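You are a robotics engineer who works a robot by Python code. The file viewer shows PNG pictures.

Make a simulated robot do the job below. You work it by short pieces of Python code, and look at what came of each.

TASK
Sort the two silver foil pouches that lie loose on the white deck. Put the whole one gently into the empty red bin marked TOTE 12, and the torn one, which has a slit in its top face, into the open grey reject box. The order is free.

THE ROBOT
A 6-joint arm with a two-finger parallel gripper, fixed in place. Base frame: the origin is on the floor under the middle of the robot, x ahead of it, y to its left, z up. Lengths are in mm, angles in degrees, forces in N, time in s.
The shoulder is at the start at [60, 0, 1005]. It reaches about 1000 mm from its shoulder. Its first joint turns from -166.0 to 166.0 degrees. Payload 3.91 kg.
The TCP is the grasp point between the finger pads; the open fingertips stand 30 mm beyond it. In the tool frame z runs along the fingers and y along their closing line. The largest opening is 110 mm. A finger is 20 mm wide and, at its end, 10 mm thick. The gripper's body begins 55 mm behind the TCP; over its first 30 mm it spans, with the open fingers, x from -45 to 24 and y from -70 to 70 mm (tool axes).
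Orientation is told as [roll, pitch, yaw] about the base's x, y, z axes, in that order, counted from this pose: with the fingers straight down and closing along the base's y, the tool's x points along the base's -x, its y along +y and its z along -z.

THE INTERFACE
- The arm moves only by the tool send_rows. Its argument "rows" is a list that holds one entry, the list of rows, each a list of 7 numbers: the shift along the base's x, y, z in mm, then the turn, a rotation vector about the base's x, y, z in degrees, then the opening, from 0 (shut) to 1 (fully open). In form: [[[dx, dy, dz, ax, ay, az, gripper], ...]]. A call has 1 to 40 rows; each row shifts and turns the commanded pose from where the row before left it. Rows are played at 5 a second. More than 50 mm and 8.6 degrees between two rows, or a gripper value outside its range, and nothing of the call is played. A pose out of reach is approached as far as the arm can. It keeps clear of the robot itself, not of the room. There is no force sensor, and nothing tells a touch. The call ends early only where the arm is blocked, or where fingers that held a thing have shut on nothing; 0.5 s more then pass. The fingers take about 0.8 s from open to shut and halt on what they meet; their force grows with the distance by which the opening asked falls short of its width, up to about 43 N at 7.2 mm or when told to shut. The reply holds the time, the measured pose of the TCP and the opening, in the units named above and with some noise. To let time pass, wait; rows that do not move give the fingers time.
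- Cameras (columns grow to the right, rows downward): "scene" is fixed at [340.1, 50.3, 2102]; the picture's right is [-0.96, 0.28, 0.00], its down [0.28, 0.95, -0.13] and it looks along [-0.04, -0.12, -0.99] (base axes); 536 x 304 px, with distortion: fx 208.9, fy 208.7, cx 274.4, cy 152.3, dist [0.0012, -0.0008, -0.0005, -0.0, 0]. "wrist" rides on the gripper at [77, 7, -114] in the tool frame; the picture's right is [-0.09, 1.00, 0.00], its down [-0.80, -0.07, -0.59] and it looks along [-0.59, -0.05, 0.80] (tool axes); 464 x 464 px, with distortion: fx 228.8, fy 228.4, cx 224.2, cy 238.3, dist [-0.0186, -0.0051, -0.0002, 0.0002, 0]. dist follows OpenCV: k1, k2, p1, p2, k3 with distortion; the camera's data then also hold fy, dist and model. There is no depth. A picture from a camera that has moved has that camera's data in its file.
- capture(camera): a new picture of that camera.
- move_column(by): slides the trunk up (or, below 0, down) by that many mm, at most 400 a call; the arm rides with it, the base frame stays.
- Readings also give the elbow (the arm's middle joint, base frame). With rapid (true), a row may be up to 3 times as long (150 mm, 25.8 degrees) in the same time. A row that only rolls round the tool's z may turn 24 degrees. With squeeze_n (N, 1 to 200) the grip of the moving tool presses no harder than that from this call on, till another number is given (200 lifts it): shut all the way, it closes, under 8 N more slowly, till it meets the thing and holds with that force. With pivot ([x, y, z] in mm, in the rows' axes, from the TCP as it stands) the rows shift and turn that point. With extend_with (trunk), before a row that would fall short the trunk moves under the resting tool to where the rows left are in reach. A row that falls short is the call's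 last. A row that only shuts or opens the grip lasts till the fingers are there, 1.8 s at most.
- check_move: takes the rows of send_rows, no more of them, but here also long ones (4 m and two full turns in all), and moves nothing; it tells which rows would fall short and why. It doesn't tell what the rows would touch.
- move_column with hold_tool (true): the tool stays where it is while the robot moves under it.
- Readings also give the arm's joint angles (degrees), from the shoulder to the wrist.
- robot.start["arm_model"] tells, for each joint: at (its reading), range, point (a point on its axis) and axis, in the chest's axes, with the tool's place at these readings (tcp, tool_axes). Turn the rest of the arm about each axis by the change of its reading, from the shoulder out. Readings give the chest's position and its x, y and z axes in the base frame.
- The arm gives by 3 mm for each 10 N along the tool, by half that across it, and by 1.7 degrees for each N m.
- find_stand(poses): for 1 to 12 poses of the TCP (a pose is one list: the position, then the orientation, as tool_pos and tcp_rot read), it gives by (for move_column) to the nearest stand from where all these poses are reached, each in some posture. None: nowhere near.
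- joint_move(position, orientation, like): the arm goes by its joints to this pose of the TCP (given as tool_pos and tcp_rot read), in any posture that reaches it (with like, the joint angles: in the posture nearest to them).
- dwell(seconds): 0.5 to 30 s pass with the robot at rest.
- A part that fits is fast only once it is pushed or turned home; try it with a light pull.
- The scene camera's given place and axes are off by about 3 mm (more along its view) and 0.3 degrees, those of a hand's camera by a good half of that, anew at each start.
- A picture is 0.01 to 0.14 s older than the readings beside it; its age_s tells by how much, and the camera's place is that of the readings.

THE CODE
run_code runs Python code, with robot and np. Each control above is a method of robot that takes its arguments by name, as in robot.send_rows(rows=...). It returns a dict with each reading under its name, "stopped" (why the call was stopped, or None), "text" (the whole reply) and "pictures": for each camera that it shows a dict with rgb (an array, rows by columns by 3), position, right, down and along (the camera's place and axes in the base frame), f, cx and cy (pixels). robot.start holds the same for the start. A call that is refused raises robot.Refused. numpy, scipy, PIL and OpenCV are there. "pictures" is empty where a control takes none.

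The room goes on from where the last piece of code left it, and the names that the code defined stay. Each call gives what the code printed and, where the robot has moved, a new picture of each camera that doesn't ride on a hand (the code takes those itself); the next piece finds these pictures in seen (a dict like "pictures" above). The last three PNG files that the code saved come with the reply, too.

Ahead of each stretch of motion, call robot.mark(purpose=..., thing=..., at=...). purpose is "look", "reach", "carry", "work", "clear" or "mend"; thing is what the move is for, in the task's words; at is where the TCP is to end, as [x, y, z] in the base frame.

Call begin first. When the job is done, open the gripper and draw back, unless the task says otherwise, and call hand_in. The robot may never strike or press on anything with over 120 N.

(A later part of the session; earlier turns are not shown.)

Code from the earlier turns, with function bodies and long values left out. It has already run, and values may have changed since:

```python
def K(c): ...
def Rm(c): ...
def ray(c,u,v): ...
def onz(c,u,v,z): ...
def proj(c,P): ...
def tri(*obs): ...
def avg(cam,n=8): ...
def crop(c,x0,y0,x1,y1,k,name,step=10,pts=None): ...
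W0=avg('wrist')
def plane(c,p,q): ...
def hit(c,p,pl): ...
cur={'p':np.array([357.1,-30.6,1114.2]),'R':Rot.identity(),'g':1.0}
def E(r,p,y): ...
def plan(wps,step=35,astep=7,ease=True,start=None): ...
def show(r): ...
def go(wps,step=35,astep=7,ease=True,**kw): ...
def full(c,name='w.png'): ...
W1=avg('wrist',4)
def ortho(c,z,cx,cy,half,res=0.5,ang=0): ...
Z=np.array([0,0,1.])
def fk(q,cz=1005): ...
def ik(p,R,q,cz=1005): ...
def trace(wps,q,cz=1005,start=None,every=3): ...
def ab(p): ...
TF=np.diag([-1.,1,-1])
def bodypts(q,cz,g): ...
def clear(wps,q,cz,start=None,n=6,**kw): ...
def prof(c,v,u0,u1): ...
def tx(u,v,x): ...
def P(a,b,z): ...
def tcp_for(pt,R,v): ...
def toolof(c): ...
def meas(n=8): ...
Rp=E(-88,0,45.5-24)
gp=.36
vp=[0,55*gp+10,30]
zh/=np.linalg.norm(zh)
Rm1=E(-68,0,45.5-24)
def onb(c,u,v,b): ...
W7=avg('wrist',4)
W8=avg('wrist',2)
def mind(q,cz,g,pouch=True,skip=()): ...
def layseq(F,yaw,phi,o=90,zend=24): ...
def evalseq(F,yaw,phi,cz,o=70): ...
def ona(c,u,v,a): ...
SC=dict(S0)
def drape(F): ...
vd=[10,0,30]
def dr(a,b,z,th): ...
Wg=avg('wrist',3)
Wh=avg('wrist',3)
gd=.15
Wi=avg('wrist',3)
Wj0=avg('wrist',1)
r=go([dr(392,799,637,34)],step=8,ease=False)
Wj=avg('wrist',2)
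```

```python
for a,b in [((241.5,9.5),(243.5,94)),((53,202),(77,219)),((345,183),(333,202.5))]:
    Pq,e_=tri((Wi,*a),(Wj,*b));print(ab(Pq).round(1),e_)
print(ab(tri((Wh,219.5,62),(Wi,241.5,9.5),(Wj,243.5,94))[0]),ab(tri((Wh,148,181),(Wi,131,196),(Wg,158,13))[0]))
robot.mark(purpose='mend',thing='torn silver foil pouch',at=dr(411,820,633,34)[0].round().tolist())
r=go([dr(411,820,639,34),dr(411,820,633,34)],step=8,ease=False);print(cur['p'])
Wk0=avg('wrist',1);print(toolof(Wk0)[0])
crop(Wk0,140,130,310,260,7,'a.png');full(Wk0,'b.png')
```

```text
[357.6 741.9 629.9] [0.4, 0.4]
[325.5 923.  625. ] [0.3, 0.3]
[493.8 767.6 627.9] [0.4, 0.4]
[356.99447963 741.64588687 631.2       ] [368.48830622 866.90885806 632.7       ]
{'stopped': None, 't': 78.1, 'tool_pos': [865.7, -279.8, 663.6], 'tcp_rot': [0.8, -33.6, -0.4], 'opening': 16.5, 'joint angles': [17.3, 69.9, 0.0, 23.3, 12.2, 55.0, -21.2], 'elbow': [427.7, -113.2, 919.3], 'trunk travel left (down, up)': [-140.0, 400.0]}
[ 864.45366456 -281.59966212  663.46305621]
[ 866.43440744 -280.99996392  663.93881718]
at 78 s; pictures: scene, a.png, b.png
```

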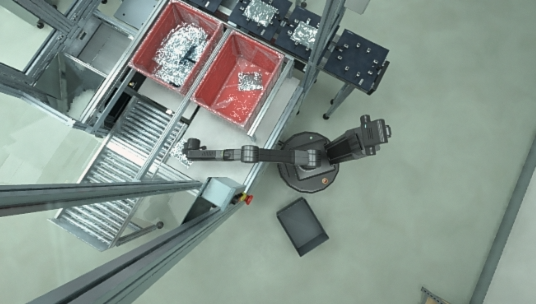

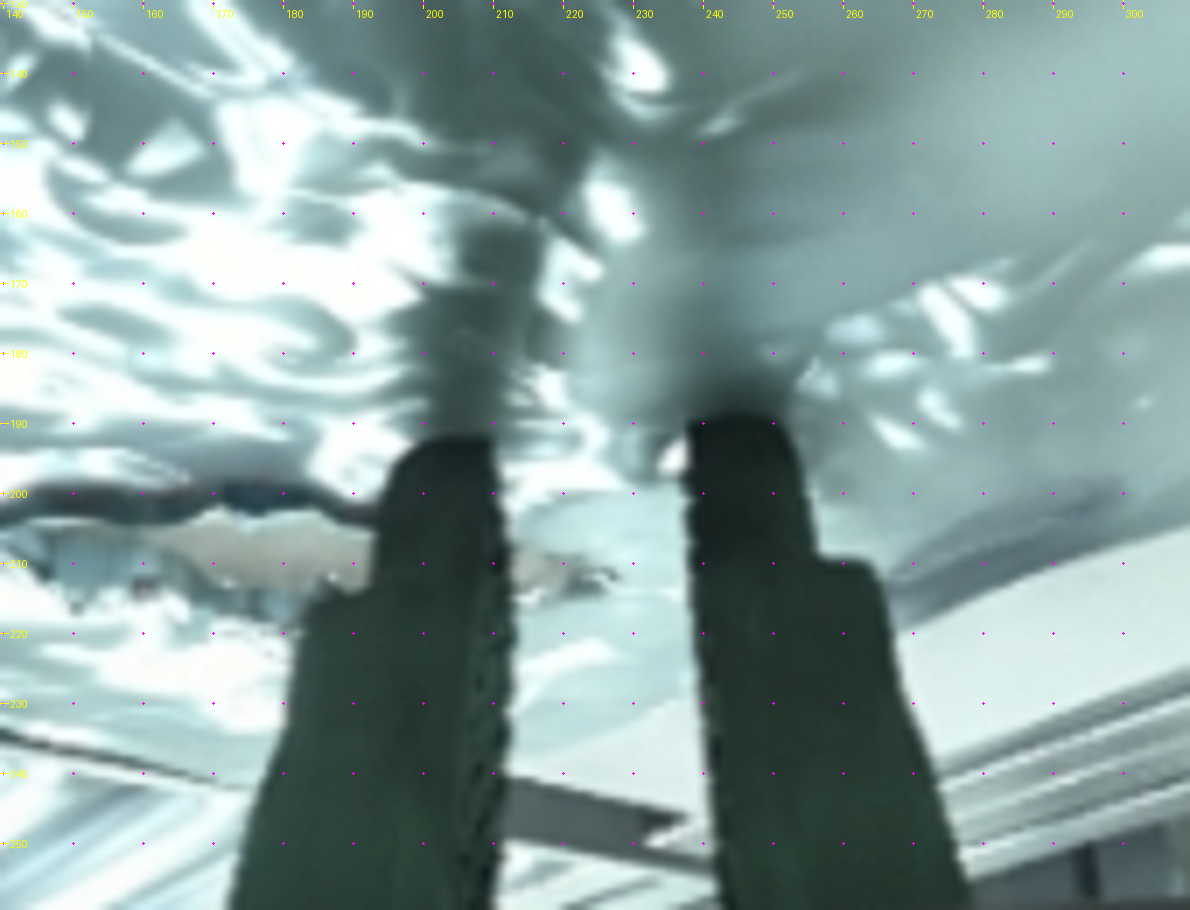

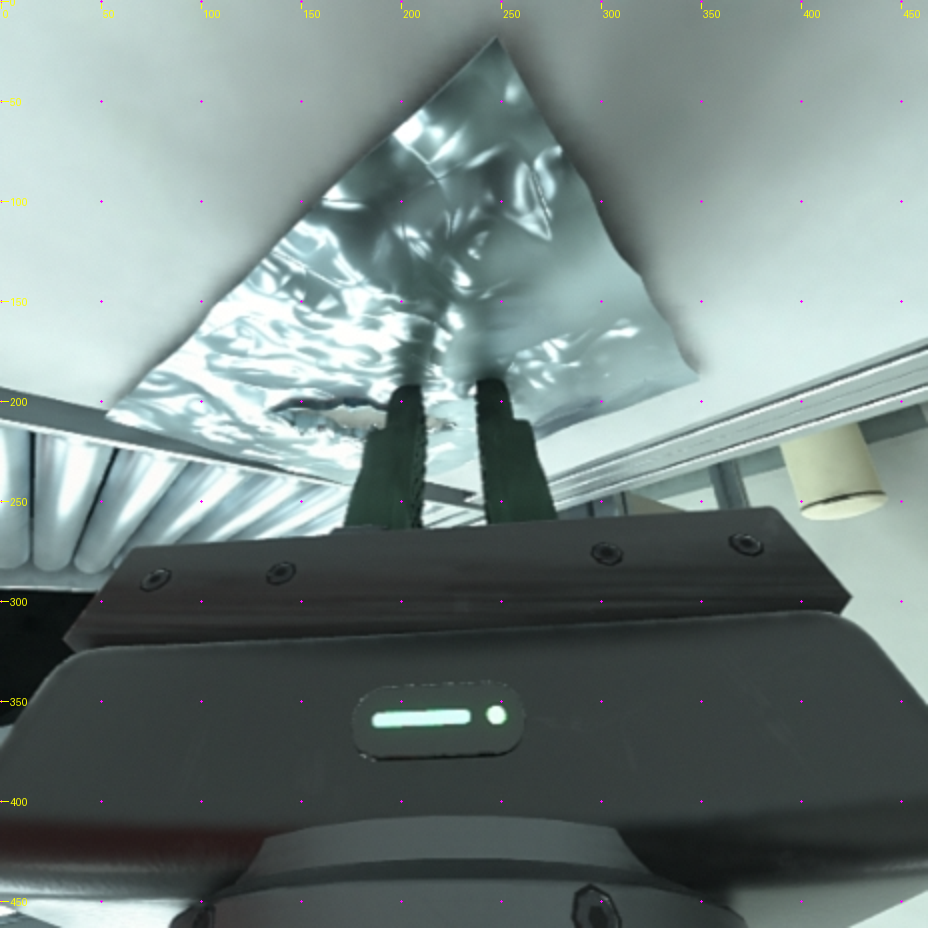

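```python
robot.mark(purpose='work',thing='torn silver foil pouch',at=dr(235,395,632,10)[0].round().tolist())
r=go([dr(410.5,819.5,631,34)],ease=False)
r=go([dr(395,808,631,34)],step=7,ease=False);print(cur['p'])
Wk=avg('wrist',2);full(Wk);print(toolof(Wk)[0])
```

```text
{'stopped': None, 't': 78.8, 'tool_pos': [864.6, -279.2, 661.6], 'tcp_rot': [0.8, -33.8, -0.4], 'opening': 16.8, 'joint angles': [17.3, 69.7, 0.0, 24.0, 12.4, 54.3, -21.4], 'elbow': [427.1, -114.8, 921.0], 'trunk travel left (down, up)': [-140.0, 400.0]}
{'stopped': None, 't': 79.9, 'tool_pos': [845.9, -283.3, 659.8], 'tcp_rot': [0.8, -33.8, -0.5], 'opening': 16.8, 'joint angles': [18.0, 66.7, 0.0, 30.2, 13.4, 51.3, -23.1], 'elbow': [413.2, -114.3, 938.1], 'trunk travel left (down, up)': [-140.0, 400.0]}
[ 844.68011094 -284.60075814  661.46305621]
[ 845.00571663 -283.88974677  662.36705613]
at 80 s; pictures: scene, w.png
```

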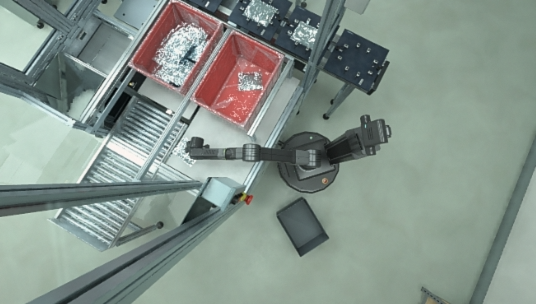

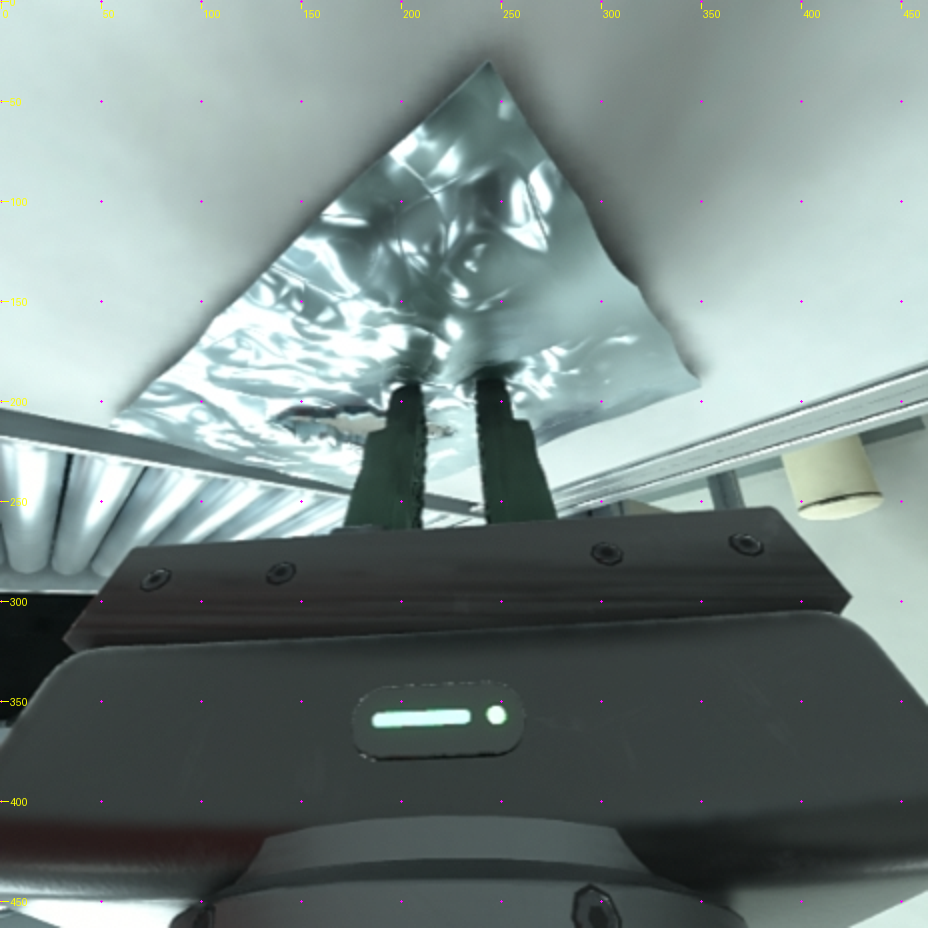

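```python
def dr(a,b,z,th,yaw=0): R=E(0,-th,yaw);return (tcp_for(P(a,b,z),R,vd),R,gd)
wps=[dr(305,740,630.5,31,1),dr(268,660,630.5,26,5)]
w2=[dr(250,560,631,19,9),dr(236,465,631.5,12,11)]
w3=[dr(230,394,632,10,11)]
q=clear(wps+w2+w3,r['joint angles'],725,n=8)
print(robot.check_move(rows=[plan(wps+w2+w3)])['text'])
r=go(wps,step=16);print(cur['p'])
Wl=avg('wrist',2);full(Wl);print(toolof(Wl)[0])
```

```text
('fing', 'deck') (4, [704.0, -290.0, 662.0])
('cam', 'post1') (17, [531.0, -181.0, 663.0])
('fing', 'frail') (19, [447.0, -111.0, 663.0])
('wrist', 'rail1') (33, [531.0, -181.0, 663.0])
('wrist', 'post1') (37, [559.0, -202.0, 663.0])
('hand', 'post1') (43, [457.0, -120.0, 663.0])
('cam', 'binL') (47, [586.0, -223.0, 663.0])
('cam', 'binN') (49, [586.0, -223.0, 663.0])
q end [  8.  23.   0. 107.   5.  41. -23.]
every row is in reach
{'stopped': None, 't': 83.2, 'tool_pos': [655.2, -270.7, 663.0], 'tcp_rot': [0.3, -26.0, 4.7], 'opening': 16.8, 'joint angles': [22.7, 45.8, 0.0, 68.6, 17.5, 43.6, -37.9], 'elbow': [310.4, -104.4, 1062.5], 'trunk travel left (down, up)': [-140.0, 400.0]}
[ 654.44162754 -271.81184032  661.84753286]
[ 655.35881768 -271.90688611  662.05864208]
at 83 s; pictures: scene, w.png
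```

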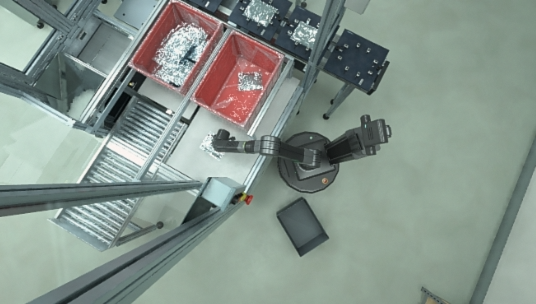

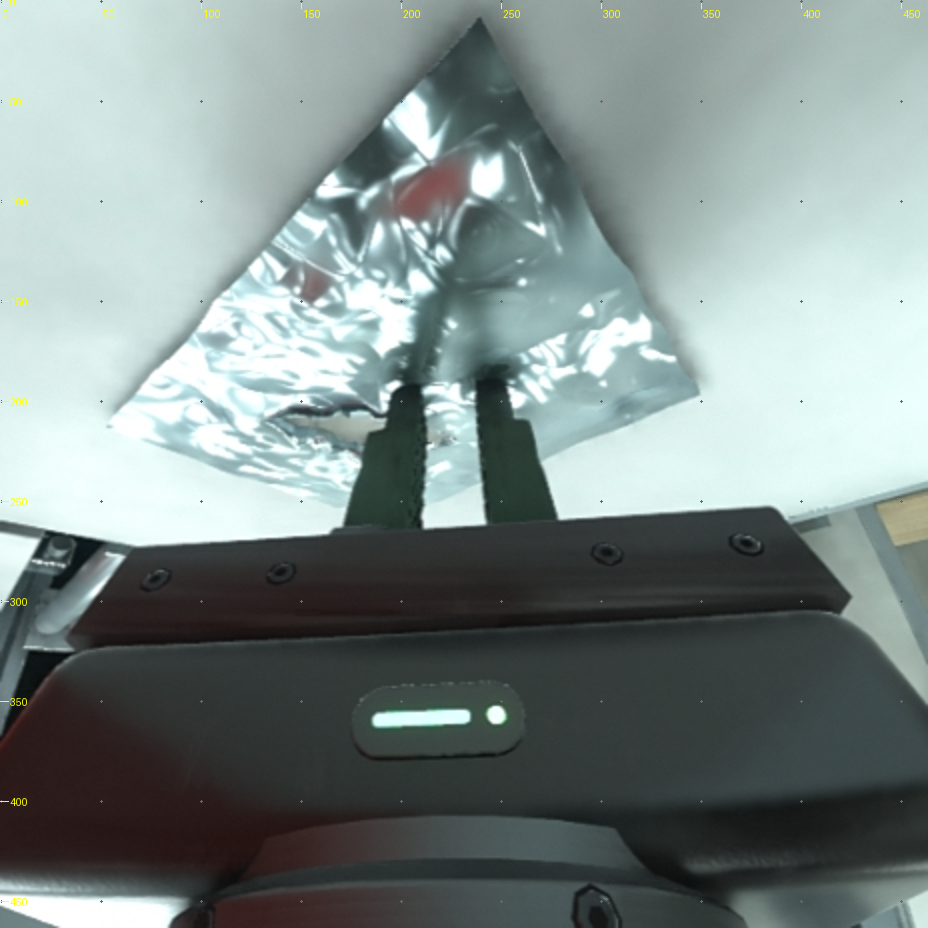

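```python
print([ab(onz(Wl,*p,631)).round(1).tolist() for p in [(239,8),(350,196),(52,212)]])
w2=[dr(260,560,631,19,9),dr(245,465,631.5,12,11)]
clear(w2,r['joint angles'],725,n=5)
r=go(w2,step=16);print(cur['p'])
Wm=avg('wrist',2);full(Wm);print(toolof(Wm)[0])
```

```text
[[206.5, 589.8, 631.0], [340.2, 601.3, 631.0], [189.9, 759.9, 631.0]]
('fing', 'deck') (5, [583.0, -208.0, 663.0])
('cam', 'post1') (26, [535.0, -172.0, 663.0])
('wrist', 'rail1') (42, [559.0, -190.0, 663.0])
('wrist', 'post1') (46, [559.0, -190.0, 663.0])
('hand', 'post1') (53, [507.0, -151.0, 663.0])
q end [ 13.  30.   0.  96.   7.  43. -29.]
{'stopped': None, 't': 86.3, 'tool_pos': [506.9, -149.2, 663.5], 'tcp_rot': [0.2, -12.1, 10.8], 'opening': 16.8, 'joint angles': [12.8, 30.0, 0.0, 95.9, 7.4, 43.3, -28.6], 'elbow': [230.3, -40.6, 1121.9], 'trunk travel left (down, up)': [-140.0, 400.0]}
[ 506.86323833 -150.50019687  662.92354493]
[ 507.85915617 -150.56991607  664.24513064]
at 86 s; pictures: scene, w.png
```

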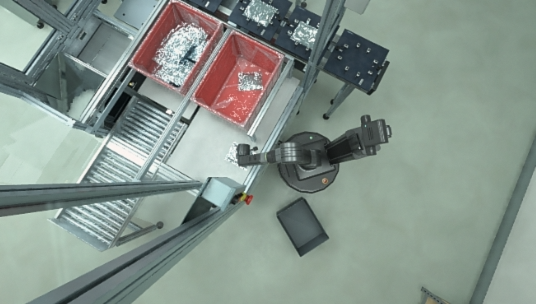

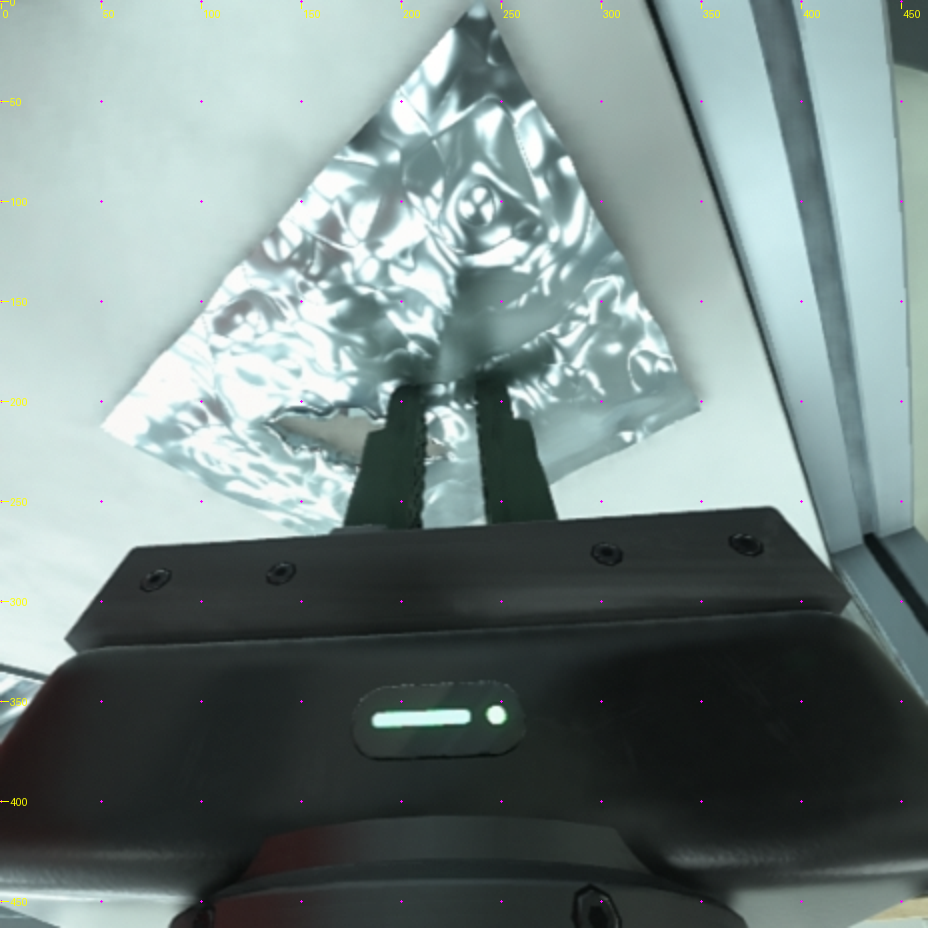

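```python
es=np.array([ab(onz(Wm,*p,632)) for p in [(244,5),(297,105),(350,204)]]);print(es.round(1),ab(onz(Wm,50,213,632)),[ab(onz(Wm,*p,626)).round(1) for p in [(324,5),(400,235)]])
db=es[:,1].mean()-328;amid=(es[0,0]-2+es[2,0])/2;da=amid-222;print(db,da)
w1=[dr(245-da,465-db,632,10,11)]
tipG=P(217,352,617)
w2=[dr(245-da,465-db,668,10,11),(P(225,385,725),E(-25,-4,17),.25),(tcp_for(P(230,340,675),Rm1,vp),Rm1,gp),(tcp_for(tipG-52*zh+30*Z,Rp,vp),Rp,gp),(tcp_for(tipG-52*zh,Rp,vp),Rp,gp)]
w3=[(tcp_for(tipG,Rp,vp),Rp,gp)]
print(robot.check_move(rows=[plan(w1+w2+w3)])['text'])
q=clear(w1+w2+w3,r['joint angles'],725,n=9);trace(w1+w2+w3,r['joint angles'],725,every=2)
```

```text
[[181.2 400.7 632. ]
 [228.5 401.5 632. ]
 [315.  401.5 632. ]] [177.33649049 575.04840449 632.        ] [array([202.7, 374.4, 626. ]), array([389.6, 377.3, 626. ])]
73.23473652057913 25.11793760321973
every row is in reach
('fing', 'frail') (3, [393.0, -65.0, 648.0])
('fing', 'deck') (6, [438.0, -117.0, 663.0])
('hand', 'door') (23, [393.0, -65.0, 648.0])
('hand', 'post1') (35, [438.0, -117.0, 698.0])
('hand', 'frail') (35, [393.0, -65.0, 648.0])
('hand', 'rail1') (36, [438.0, -117.0, 698.0])
('cam', 'post1') (40, [494.0, -144.0, 663.0])
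('wrist', 'rail1') (42, [469.0, -132.0, 663.0])
('fing', 'door') (47, [377.0, -26.0, 648.0])
q end [-27.  55.   0. 133. -85.  87.  98.]
[ 494. -144.  663.] [ 12.  29.   0.  98.   7.  43. -28.] 0.0 elb [ 220.  -35. 1126.] wr [ 454. -152.  864.]
[ 438. -117.  663.] [ 10.  23.  -0. 107.   5.  40. -24.] 0.0 elb [ 179.  -20. 1141.] wr [ 403. -124.  865.]
[ 437. -115.  706.] [  6.  17.  -0. 108.  -5.  45. -15.] 0.0 elb [ 140.   -8. 1151.] wr [401. -99. 907.]
[ 433. -111.  720.] [ -2.  16.   0. 113. -27.  44.   5.] 0.0 elb [ 127.    2. 1153.] wr [397. -48. 912.]
[425. -99. 723.] [ -9.  16.   0. 120. -49.  46.  27.] 0.0 elb [ 127.   10. 1153.] wr [380.   6. 893.]
[414. -83. 719.] [-16.  19.  -0. 127. -67.  53.  48.] 0.0 elb [ 147.   25. 1149.] wr [358.  58. 857.]
[403. -67. 716.] [-23.  25.   0. 131. -76.  65.  64.] 0.0 elb [ 184.   53. 1137.] wr [337. 101. 814.]
[389. -44. 701.] [-32.  36.  -0. 133. -77.  77.  79.] 0.0 elb [ 239.  110. 1104.] wr [316. 141. 753.]
[373. -17. 672.] [-40.  50.   0. 132. -71.  87.  92.] 0.0 elb [ 288.  192. 1040.] wr [298. 174. 679.]
[387. -52. 648.] [-31.  55.  -0. 133. -81.  87.  98.] 0.0 elb [ 338.  165. 1014.] wr [312. 139. 655.]
[393. -65. 648.] [-27.  55.   0. 133. -85.  87.  98.] 0.0 elb [ 347.  148. 1013.] wr [317. 126. 655.]
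at 86 s; pictures: scene
```

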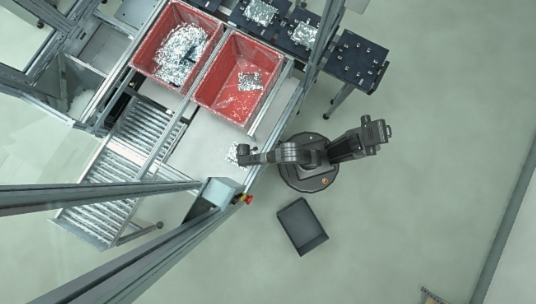

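```python
robot.mark(purpose='work',thing='torn silver foil pouch',at=w1[-1][0].round().tolist())
r=go(w1,step=12)
Wn=avg('wrist',1);full(Wn,'a.png')
robot.mark(purpose='reach',thing='torn silver foil pouch',at=w3[-1][0].round().tolist())
r=go(w2,step=28,astep=6.5);print(cur['p'])
Wo=avg('wrist',3);print(toolof(Wo)[0])
S2=avg('scene',3);crop(S2,225,130,295,190,14,'c.png')
crop(Wo,190,70,320,265,6,'b.png');prof(Wo,180,222,280)
```

```text
{'stopped': None, 't': 88.9, 'tool_pos': [439.5, -115.4, 662.2], 'tcp_rot': [0.3, -9.8, 11.0], 'opening': 16.8, 'joint angles': [9.4, 22.9, 0.0, 107.2, 5.6, 40.9, -24.2], 'elbow': [181.8, -21.9, 1141.0], 'trunk travel left (down, up)': [-140.0, 400.0]}
{'stopped': None, 't': 93.7, 'tool_pos': [374.2, -16.0, 648.0], 'tcp_rot': [-87.8, -0.1, 21.4], 'opening': 38.1, 'joint angles': [-40.1, 54.3, 0.0, 131.5, -71.5, 85.8, 95.5], 'elbow': [306.0, 206.2, 1015.1], 'trunk travel left (down, up)': [-140.0, 400.0]}
[373.49622885 -16.63511547 647.82883155]
[374.47923637 -14.87705374 647.31091089]
180 [(222, 54), (223, 52), (224, 53), (225, 62), (226, 102), (227, 154), (228, 154), (229, 188), (230, 210), (231, 171), (232, 120), (233, 126), (234, 149), (235, 188), (236, 238), (237, 239), (238, 229), (239, 232), (240, 249), (241, 252), (242, 250), (243, 243), (244, 239), (245, 246), (246, 241), (247, 183), (248, 93), (249, 49), (250, 43), (251, 40), (252, 37), (253, 34), (254, 30), (255, 38), (256, 72), (257, 76), (258, 66), (259, 57), (260, 82), (261, 108), (262, 130), (263, 163), (264, 156), (265, 129), (266, 120), (267, 103), (268, 100), (269, 101), (270, 101), (271, 101), (272, 101), (273, 102), (274, 102), (275, 103), (276, 103), (277, 103), (278, 103), (279, 103)]
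at 94 s; pictures: scene, a.png, c.png, b.png
```

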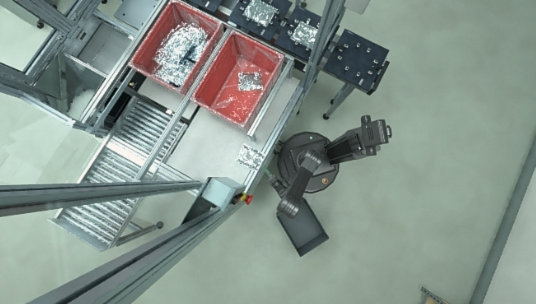

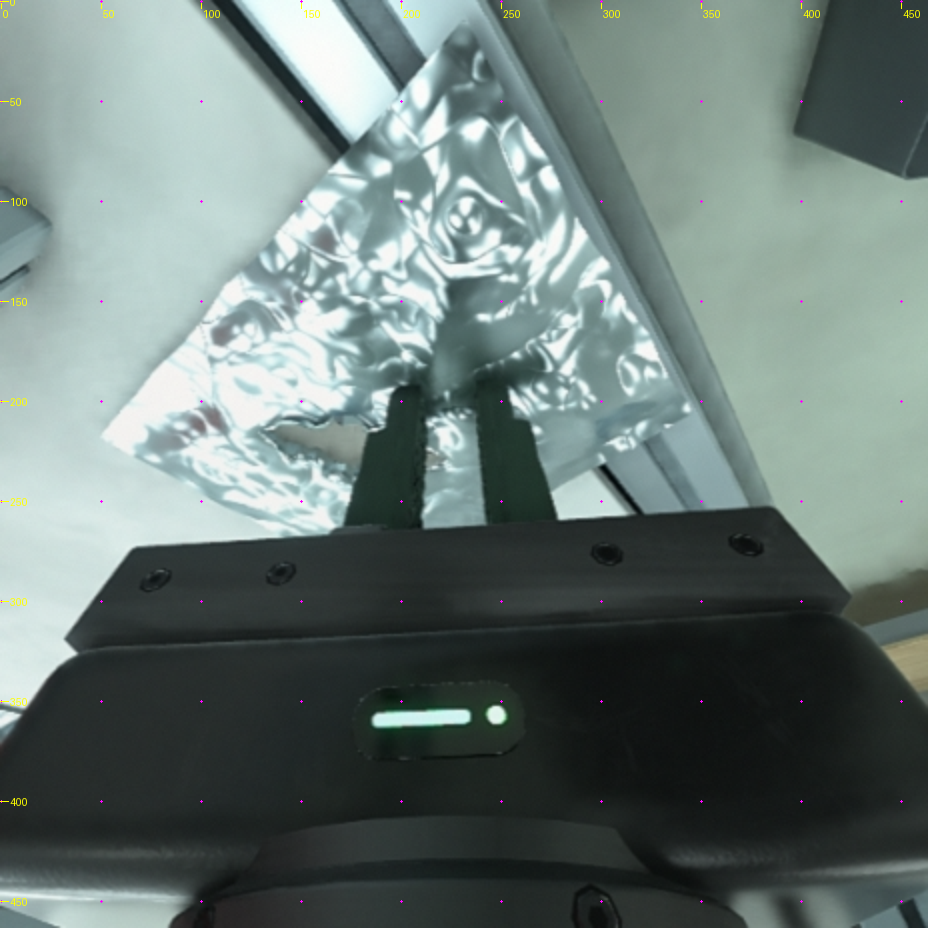

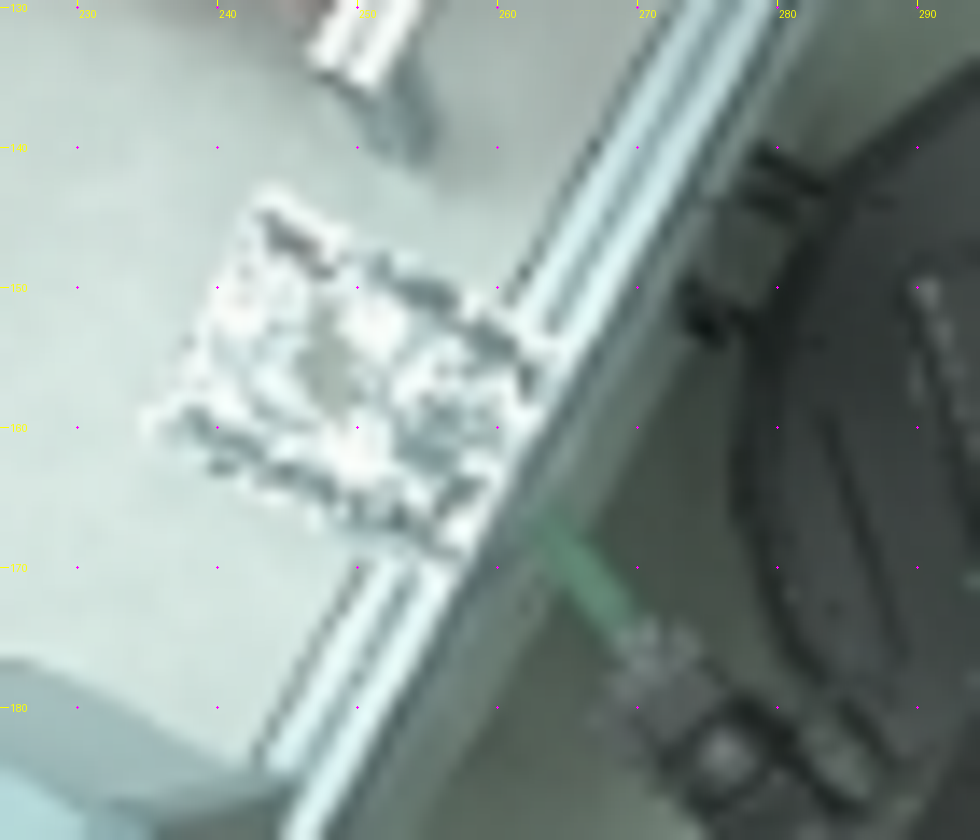

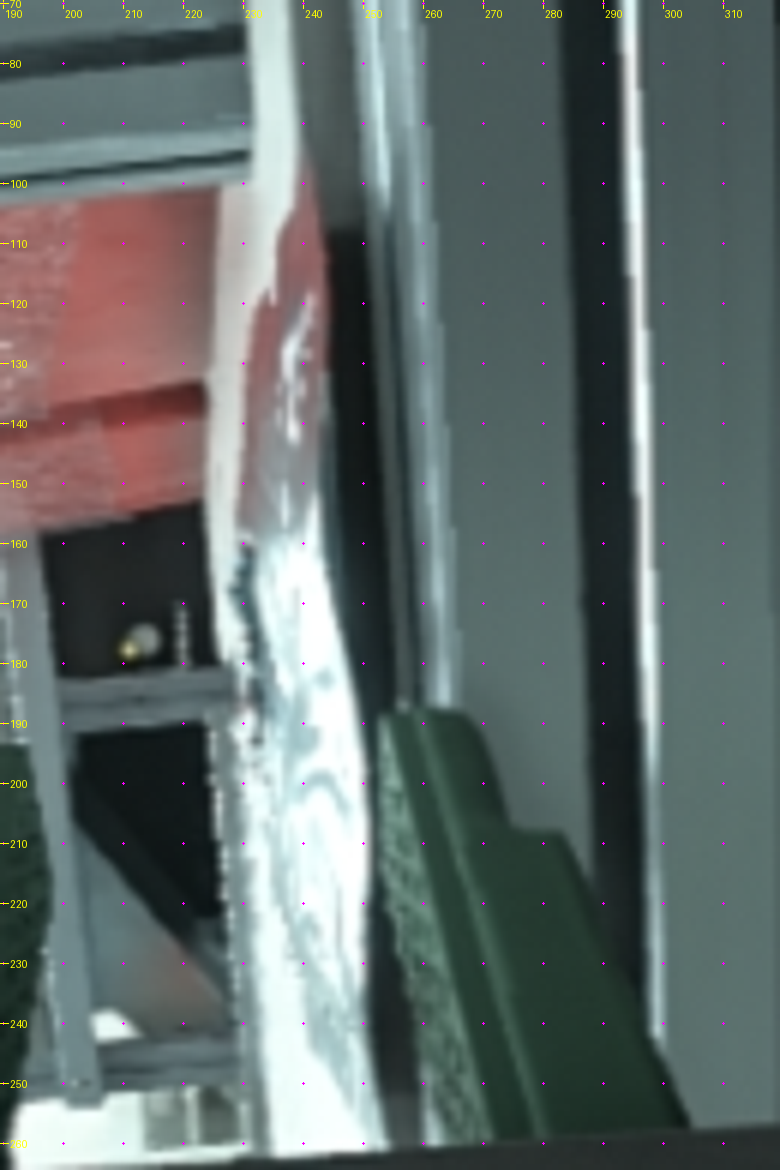

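```python
print('rail',onb(Wo,266.5,180,327),'inner',onb(Wo,255.3,180,371),'slot',onb(Wo,258.7,180,349))
print('seam',[onb(Wo,u,v,328).tolist() for u,v in [(240,95),(243.5,110),(244,125),(243,140),(242.5,152),(244.5,167),(247.3,180),(250,195),(251,210),(250.3,232),(252.5,250),(254.5,260)]])
p,R=toolof(Wo);print('pad top',ab(p+R.apply(TF@np.array([0,19.05,30]))))
print('W7 rail',onb(W7,273.5,180,327),'inner',onb(W7,259.7,180,371),'seam',onb(W7,246,180,322), 'belly',onb(W7,250.7,180,345))
for c in (W7,W8): 
    p,R=toolof(c);print(ab(p+R.apply(TF@np.array([0,19.45,30]))))
print([tx(*p_,10) for p_ in [(253,188),(272,199)]])
crop(W8,245,175,290,220,22,'a.png',step=5);crop(W7,245,175,290,220,22,'b.png',step=5)
```

```text
rail [224.6 327.  610.9] inner [222.6 371.  613.7] slot [223.5 349.  613.7]
seam [[161.5, 328.0, 626.5], [172.0, 328.0, 624.7], [182.5, 328.0, 625.2], [193.1, 328.0, 626.8], [201.8, 328.0, 627.9], [213.1, 328.0, 627.3], [223.1, 328.0, 625.8], [235.0, 328.0, 624.6], [247.0, 328.0, 624.7], [265.1, 328.0, 626.6], [280.7, 328.0, 625.9], [289.7, 328.0, 624.8]]
pad top [239.8974371  304.15849126 627.05414155]
W7 rail [203.  327.  612.7] inner [201.1 371.  615. ] seam [201.4 322.  631. ] belly [201.  345.  625.4]
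[217.15741581 335.69420029 627.19709607]
[211.91389118 345.89997555 627.19819184]
[array([10., 21., 33.]), array([10. , 31. , 14.7])]
at 94 s; pictures: a.png, b.png
```

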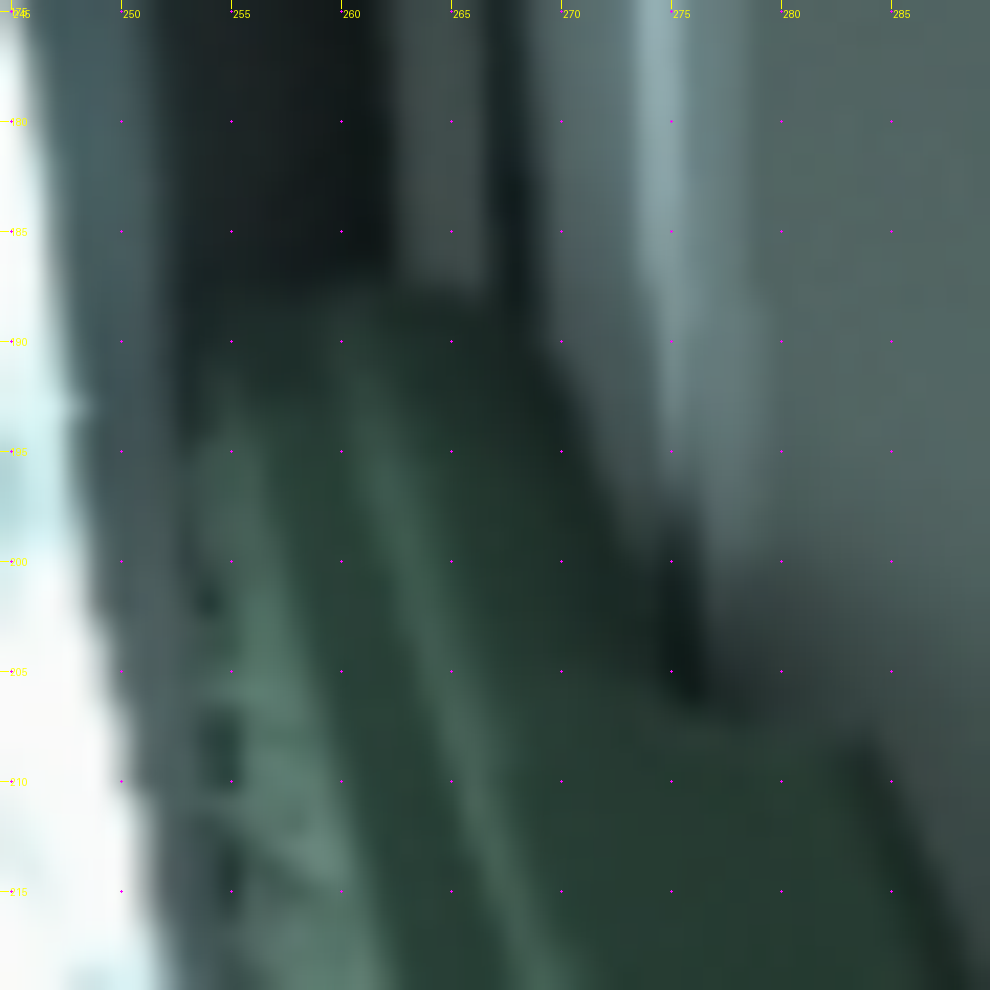

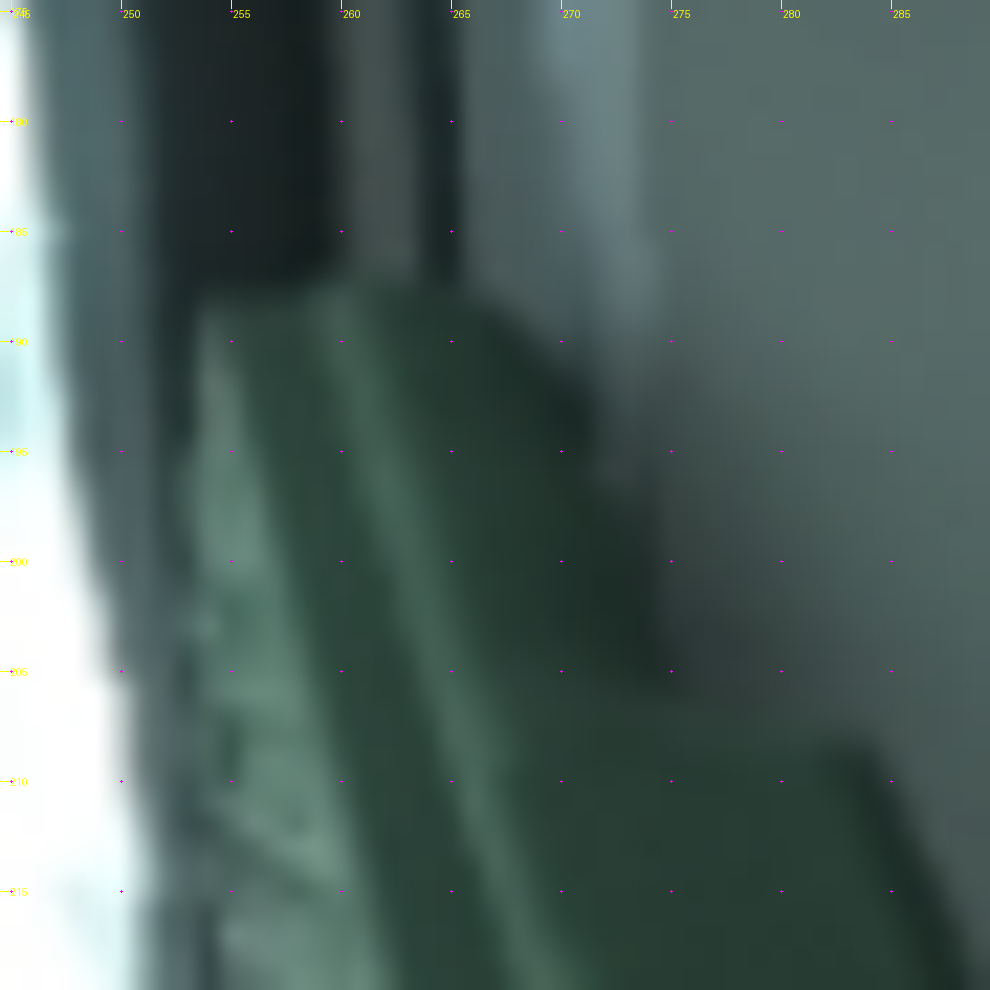

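```python
Rq=E(-78,0,45.5-24)
cur['p']=cur['p']+[.8,1.2,-.2]
w3=[(tcp_for(P(208,324,616.3),Rq,vp),Rq,gp)]
w4=[(tcp_for(P(200,348,615),Rq,vp),Rq,gp)]
print(robot.check_move(rows=[plan(w3+w4)])['text']);clear(w3+w4,r['joint angles'],725,n=4)
r=go(w3,step=9,astep=3);print(cur['p'])
Wp=avg('wrist',3);p,R=toolof(Wp);print(p)
crop(Wp,225,150,305,240,12,'b.png',step=5);prof(Wp,180,230,285)
```

```text
every row is in reach
('fing', 'frail') (1, [380.0, -80.0, 650.0])
('fing', 'deck') (21, [380.0, -80.0, 650.0])
('hand', 'door') (37, [380.0, -80.0, 650.0])
('hand', 'frail') (43, [380.0, -80.0, 650.0])
q end [-24.  47.  -0. 137. -89.  78.  95.]
{'stopped': None, 't': 95.4, 'tool_pos': [369.2, -56.4, 650.5], 'tcp_rot': [-77.8, -0.1, 21.3], 'opening': 38.1, 'joint angles': [-30.8, 47.0, 0.0, 137.2, -81.5, 77.1, 94.5], 'elbow': [301.7, 144.4, 1054.9], 'trunk travel left (down, up)': [-140.0, 400.0]}
[368.39826035 -57.20058861 651.68614923]
[368.67690445 -58.6237146  652.01586335]
180 [(230, 250), (231, 250), (232, 246), (233, 242), (234, 237), (235, 231), (236, 242), (237, 225), (238, 198), (239, 170), (240, 162), (241, 170), (242, 184), (243, 170), (244, 88), (245, 33), (246, 26), (247, 44), (248, 72), (249, 75), (250, 73), (251, 74), (252, 67), (253, 48), (254, 33), (255, 34), (256, 65), (257, 88), (258, 90), (259, 96), (260, 110), (261, 131), (262, 157), (263, 200), (264, 195), (265, 135), (266, 115), (267, 101), (268, 90), (269, 89), (270, 89), (271, 90), (272, 91), (273, 91), (274, 92), (275, 94), (276, 94), (277, 95), (278, 95), (279, 95), (280, 95), (281, 95), (282, 96), (283, 95), (284, 96)]
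at 95 s; pictures: scene, b.png
```

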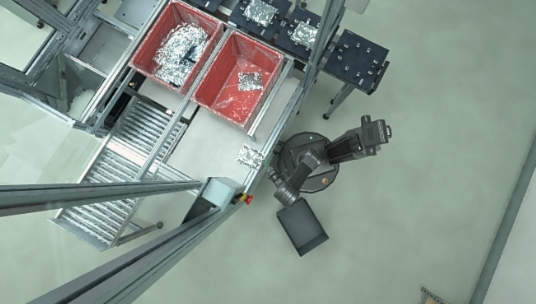

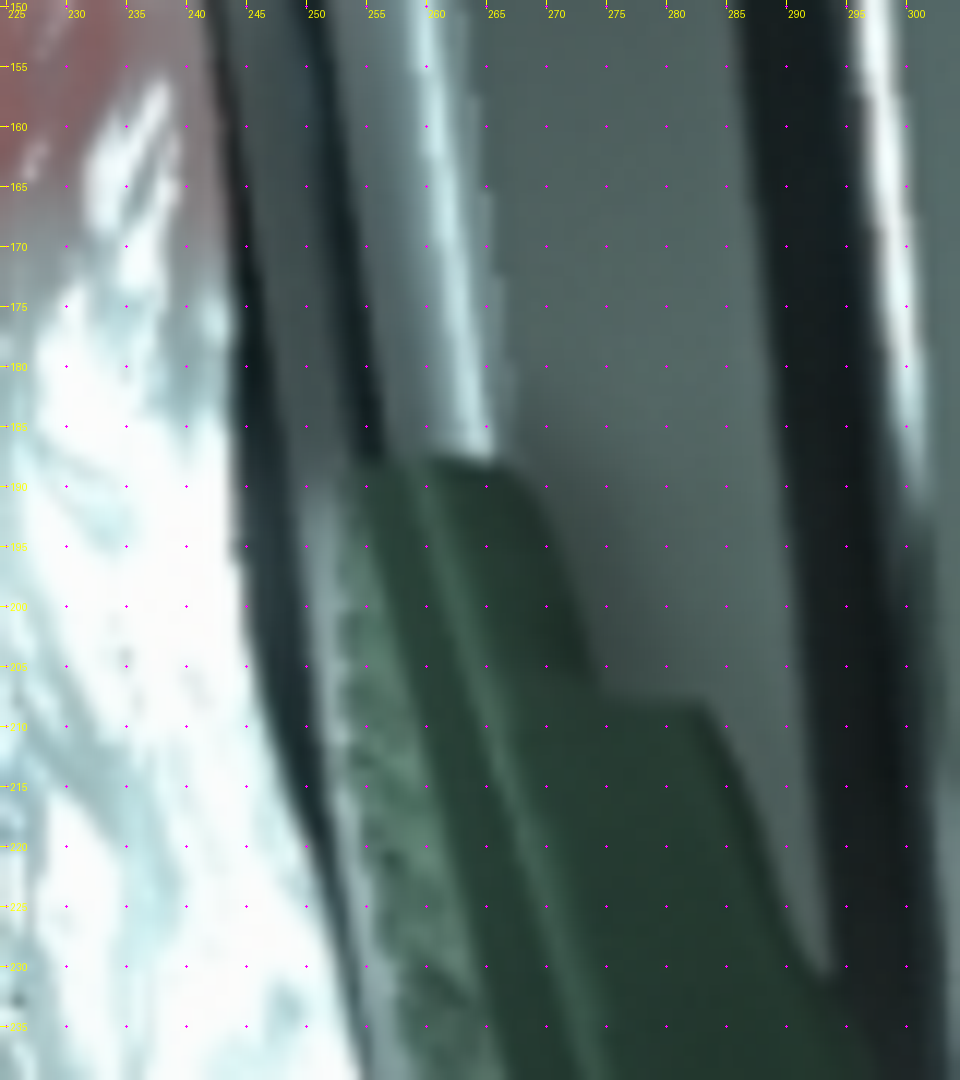

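```python
r=go([(cur['p']+27*zh,Rq,gp)],step=6,ease=False);print(cur['p'])
Wq=avg('wrist',2);p,R=toolof(Wq);print(p)
crop(Wq,190,50,320,265,5,'b.png');crop(Wp,190,50,320,265,5,'a.png')
```

```text
{'stopped': None, 't': 96.9, 'tool_pos': [377.2, -83.4, 650.7], 'tcp_rot': [-77.9, -0.1, 21.3], 'opening': 38.1, 'joint angles': [-23.2, 47.0, 0.0, 137.7, -89.1, 77.8, 94.9], 'elbow': [314.7, 111.4, 1050.2], 'trunk travel left (down, up)': [-140.0, 400.0]}
[378.29379347 -82.32186294 651.68614923]
[378.64214526 -82.49072184 651.98962081]
at 97 s; pictures: scene, b.png, a.png
```

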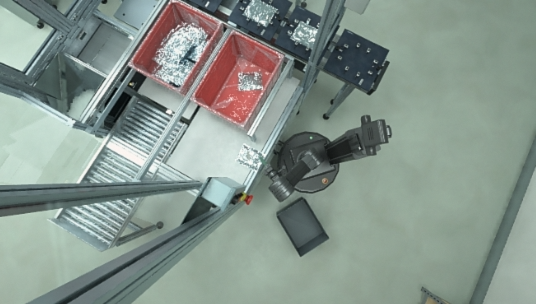

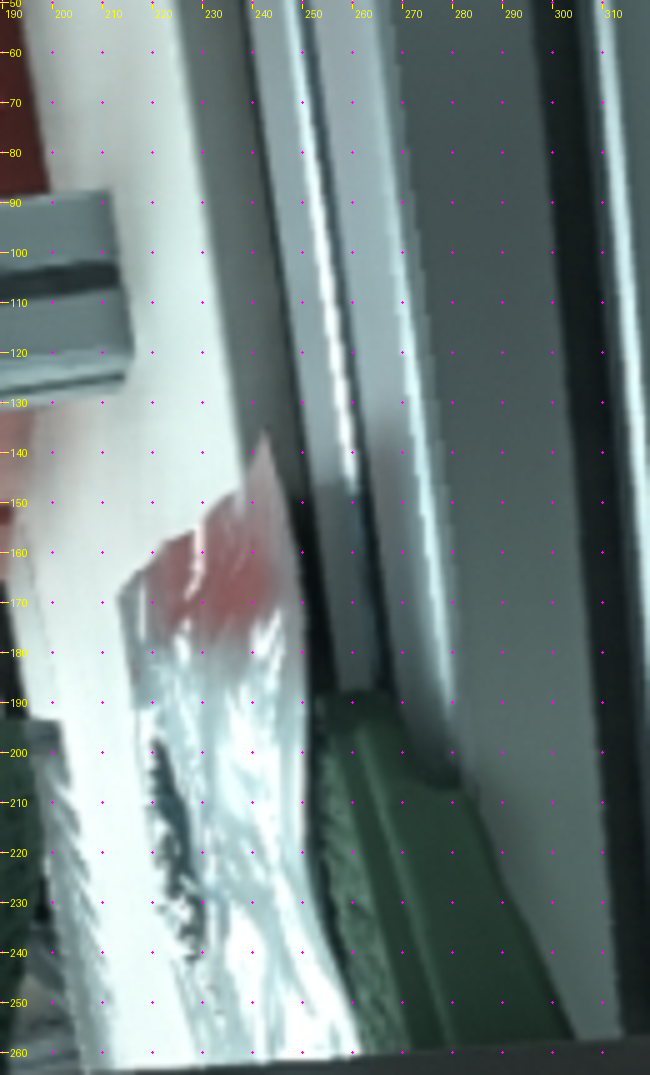

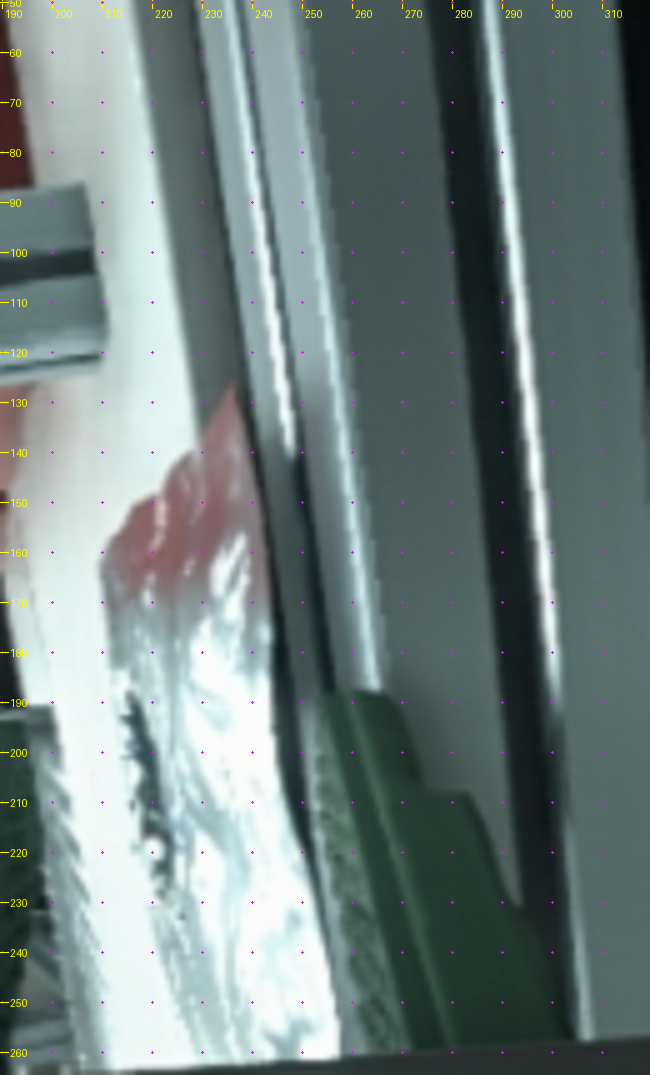

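```python
Pq,e_=tri((Wp,236.5,125),(Wq,242.5,135));print(ab(Pq),e_)
Pq,e_=tri((Wp,236.5,125),(Wn,233,11));print(ab(Pq),e_,proj(Wq,Pq))
Pf,e_=tri((Wp,209.5,160.5),(Wn,50,217));print(ab(Pf),e_,proj(Wq,Pf),'seen (213,168)')
for s_ in (0,3,6,9,12): print(s_,proj(Wq,[Pq+s_*zh,Pf+s_*zh]).round(1).tolist())
p,R=toolof(Wq);print('pad tip',ab(p+R.apply(TF@np.array([0,19,30]))))
```

```text
[153.58461562 332.77388095 629.3       ] [1.8, 1.8]
[155.0098824  331.51347839 628.        ] [1.9, 1.9] [[248.17126103 134.81168971]]
[153.68984826 507.083258   629.9       ] [1.9, 1.9] [[212.73889825 167.25962456]] seen (213,168)
0 [[248.2, 134.8], [212.7, 167.3]]
3 [[246.7, 133.8], [212.4, 166.6]]
6 [[245.3, 132.9], [212.0, 165.9]]
9 [[243.9, 131.9], [211.6, 165.2]]
12 [[242.6, 131.0], [211.3, 164.5]]
pad tip [196.17380284 351.008196   627.11974297]
at 97 s; pictures: none, as the robot has not moved
```

```python
r=go([(cur['p']+7*zh+.5*Z,Rq,gp)],step=4,ease=False)
r=robot.send_rows(rows=[[[0,0,0,0,0,0,0.0]]],squeeze_n=25);cur['g']=0.;show(r)
Wr=avg('wrist',1);full(Wr)
for z in (0,):
    print('base',[onz(SC,*p,z).round().tolist() for p in [(276,212),(301,196.5),(323,231.5),(297,248)]],[onz(W0,*p,z).round().tolist() for p in [(312,95),(302.5,15),(404,62)]],onz(W1,368,73,0).round(),onz(Wn,396,66,0).round())
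print('top',tri((W0,331,101),(W1,411,76),(Wn,452,89)),tri((SC,276.5,215.5),(W0,331,101),(W1,411,76)),tri((SC,300,256.5),(W0,441,62.5)))
print([onz(SC,*p,230).round().tolist() for p in [(276.5,215.5),(304.5,198),(329,238),(300,256.5)]])
```

```text
{'stopped': None, 't': 97.6, 'tool_pos': [381.9, -89.0, 651.7], 'tcp_rot': [-77.9, -0.1, 21.2], 'opening': 38.1, 'joint angles': [-21.2, 47.0, 0.0, 137.6, -91.1, 77.9, 94.8], 'elbow': [320.2, 101.1, 1055.0], 'trunk travel left (down, up)': [-140.0, 400.0]}
{'stopped': None, 't': 99.6, 'tool_pos': [382.1, -88.5, 651.7], 'tcp_rot': [-77.5, 0.0, 21.2], 'opening': 1.8, 'joint angles': [-21.2, 46.7, 0.0, 137.5, -91.0, 77.6, 94.5], 'elbow': [318.9, 101.2, 1056.5], 'trunk travel left (down, up)': [-140.0, 400.0]}
base [[402.0, 379.0, 0.0], [123.0, 306.0, 0.0], [18.0, 684.0, 0.0], [305.0, 758.0, 0.0]] [[402.0, 371.0, 0.0], [120.0, 300.0, 0.0], [303.0, 758.0, 0.0]] [405. 374.   0.] [409. 374.   0.]
top (array([408.7, 376. , 221.4]), [3.0, 0.7, 3.1]) (array([404.1, 372.7, 228.2]), [4.7, 0.7, 4.0]) (array([305.8, 758. , 218. ]), [1.1, 1.1])
[[399.0, 373.0, 230.0], [121.0, 300.0, 230.0], [21.0, 681.0, 230.0], [305.0, 754.0, 230.0]]
at 100 s; pictures: scene, w.png
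```

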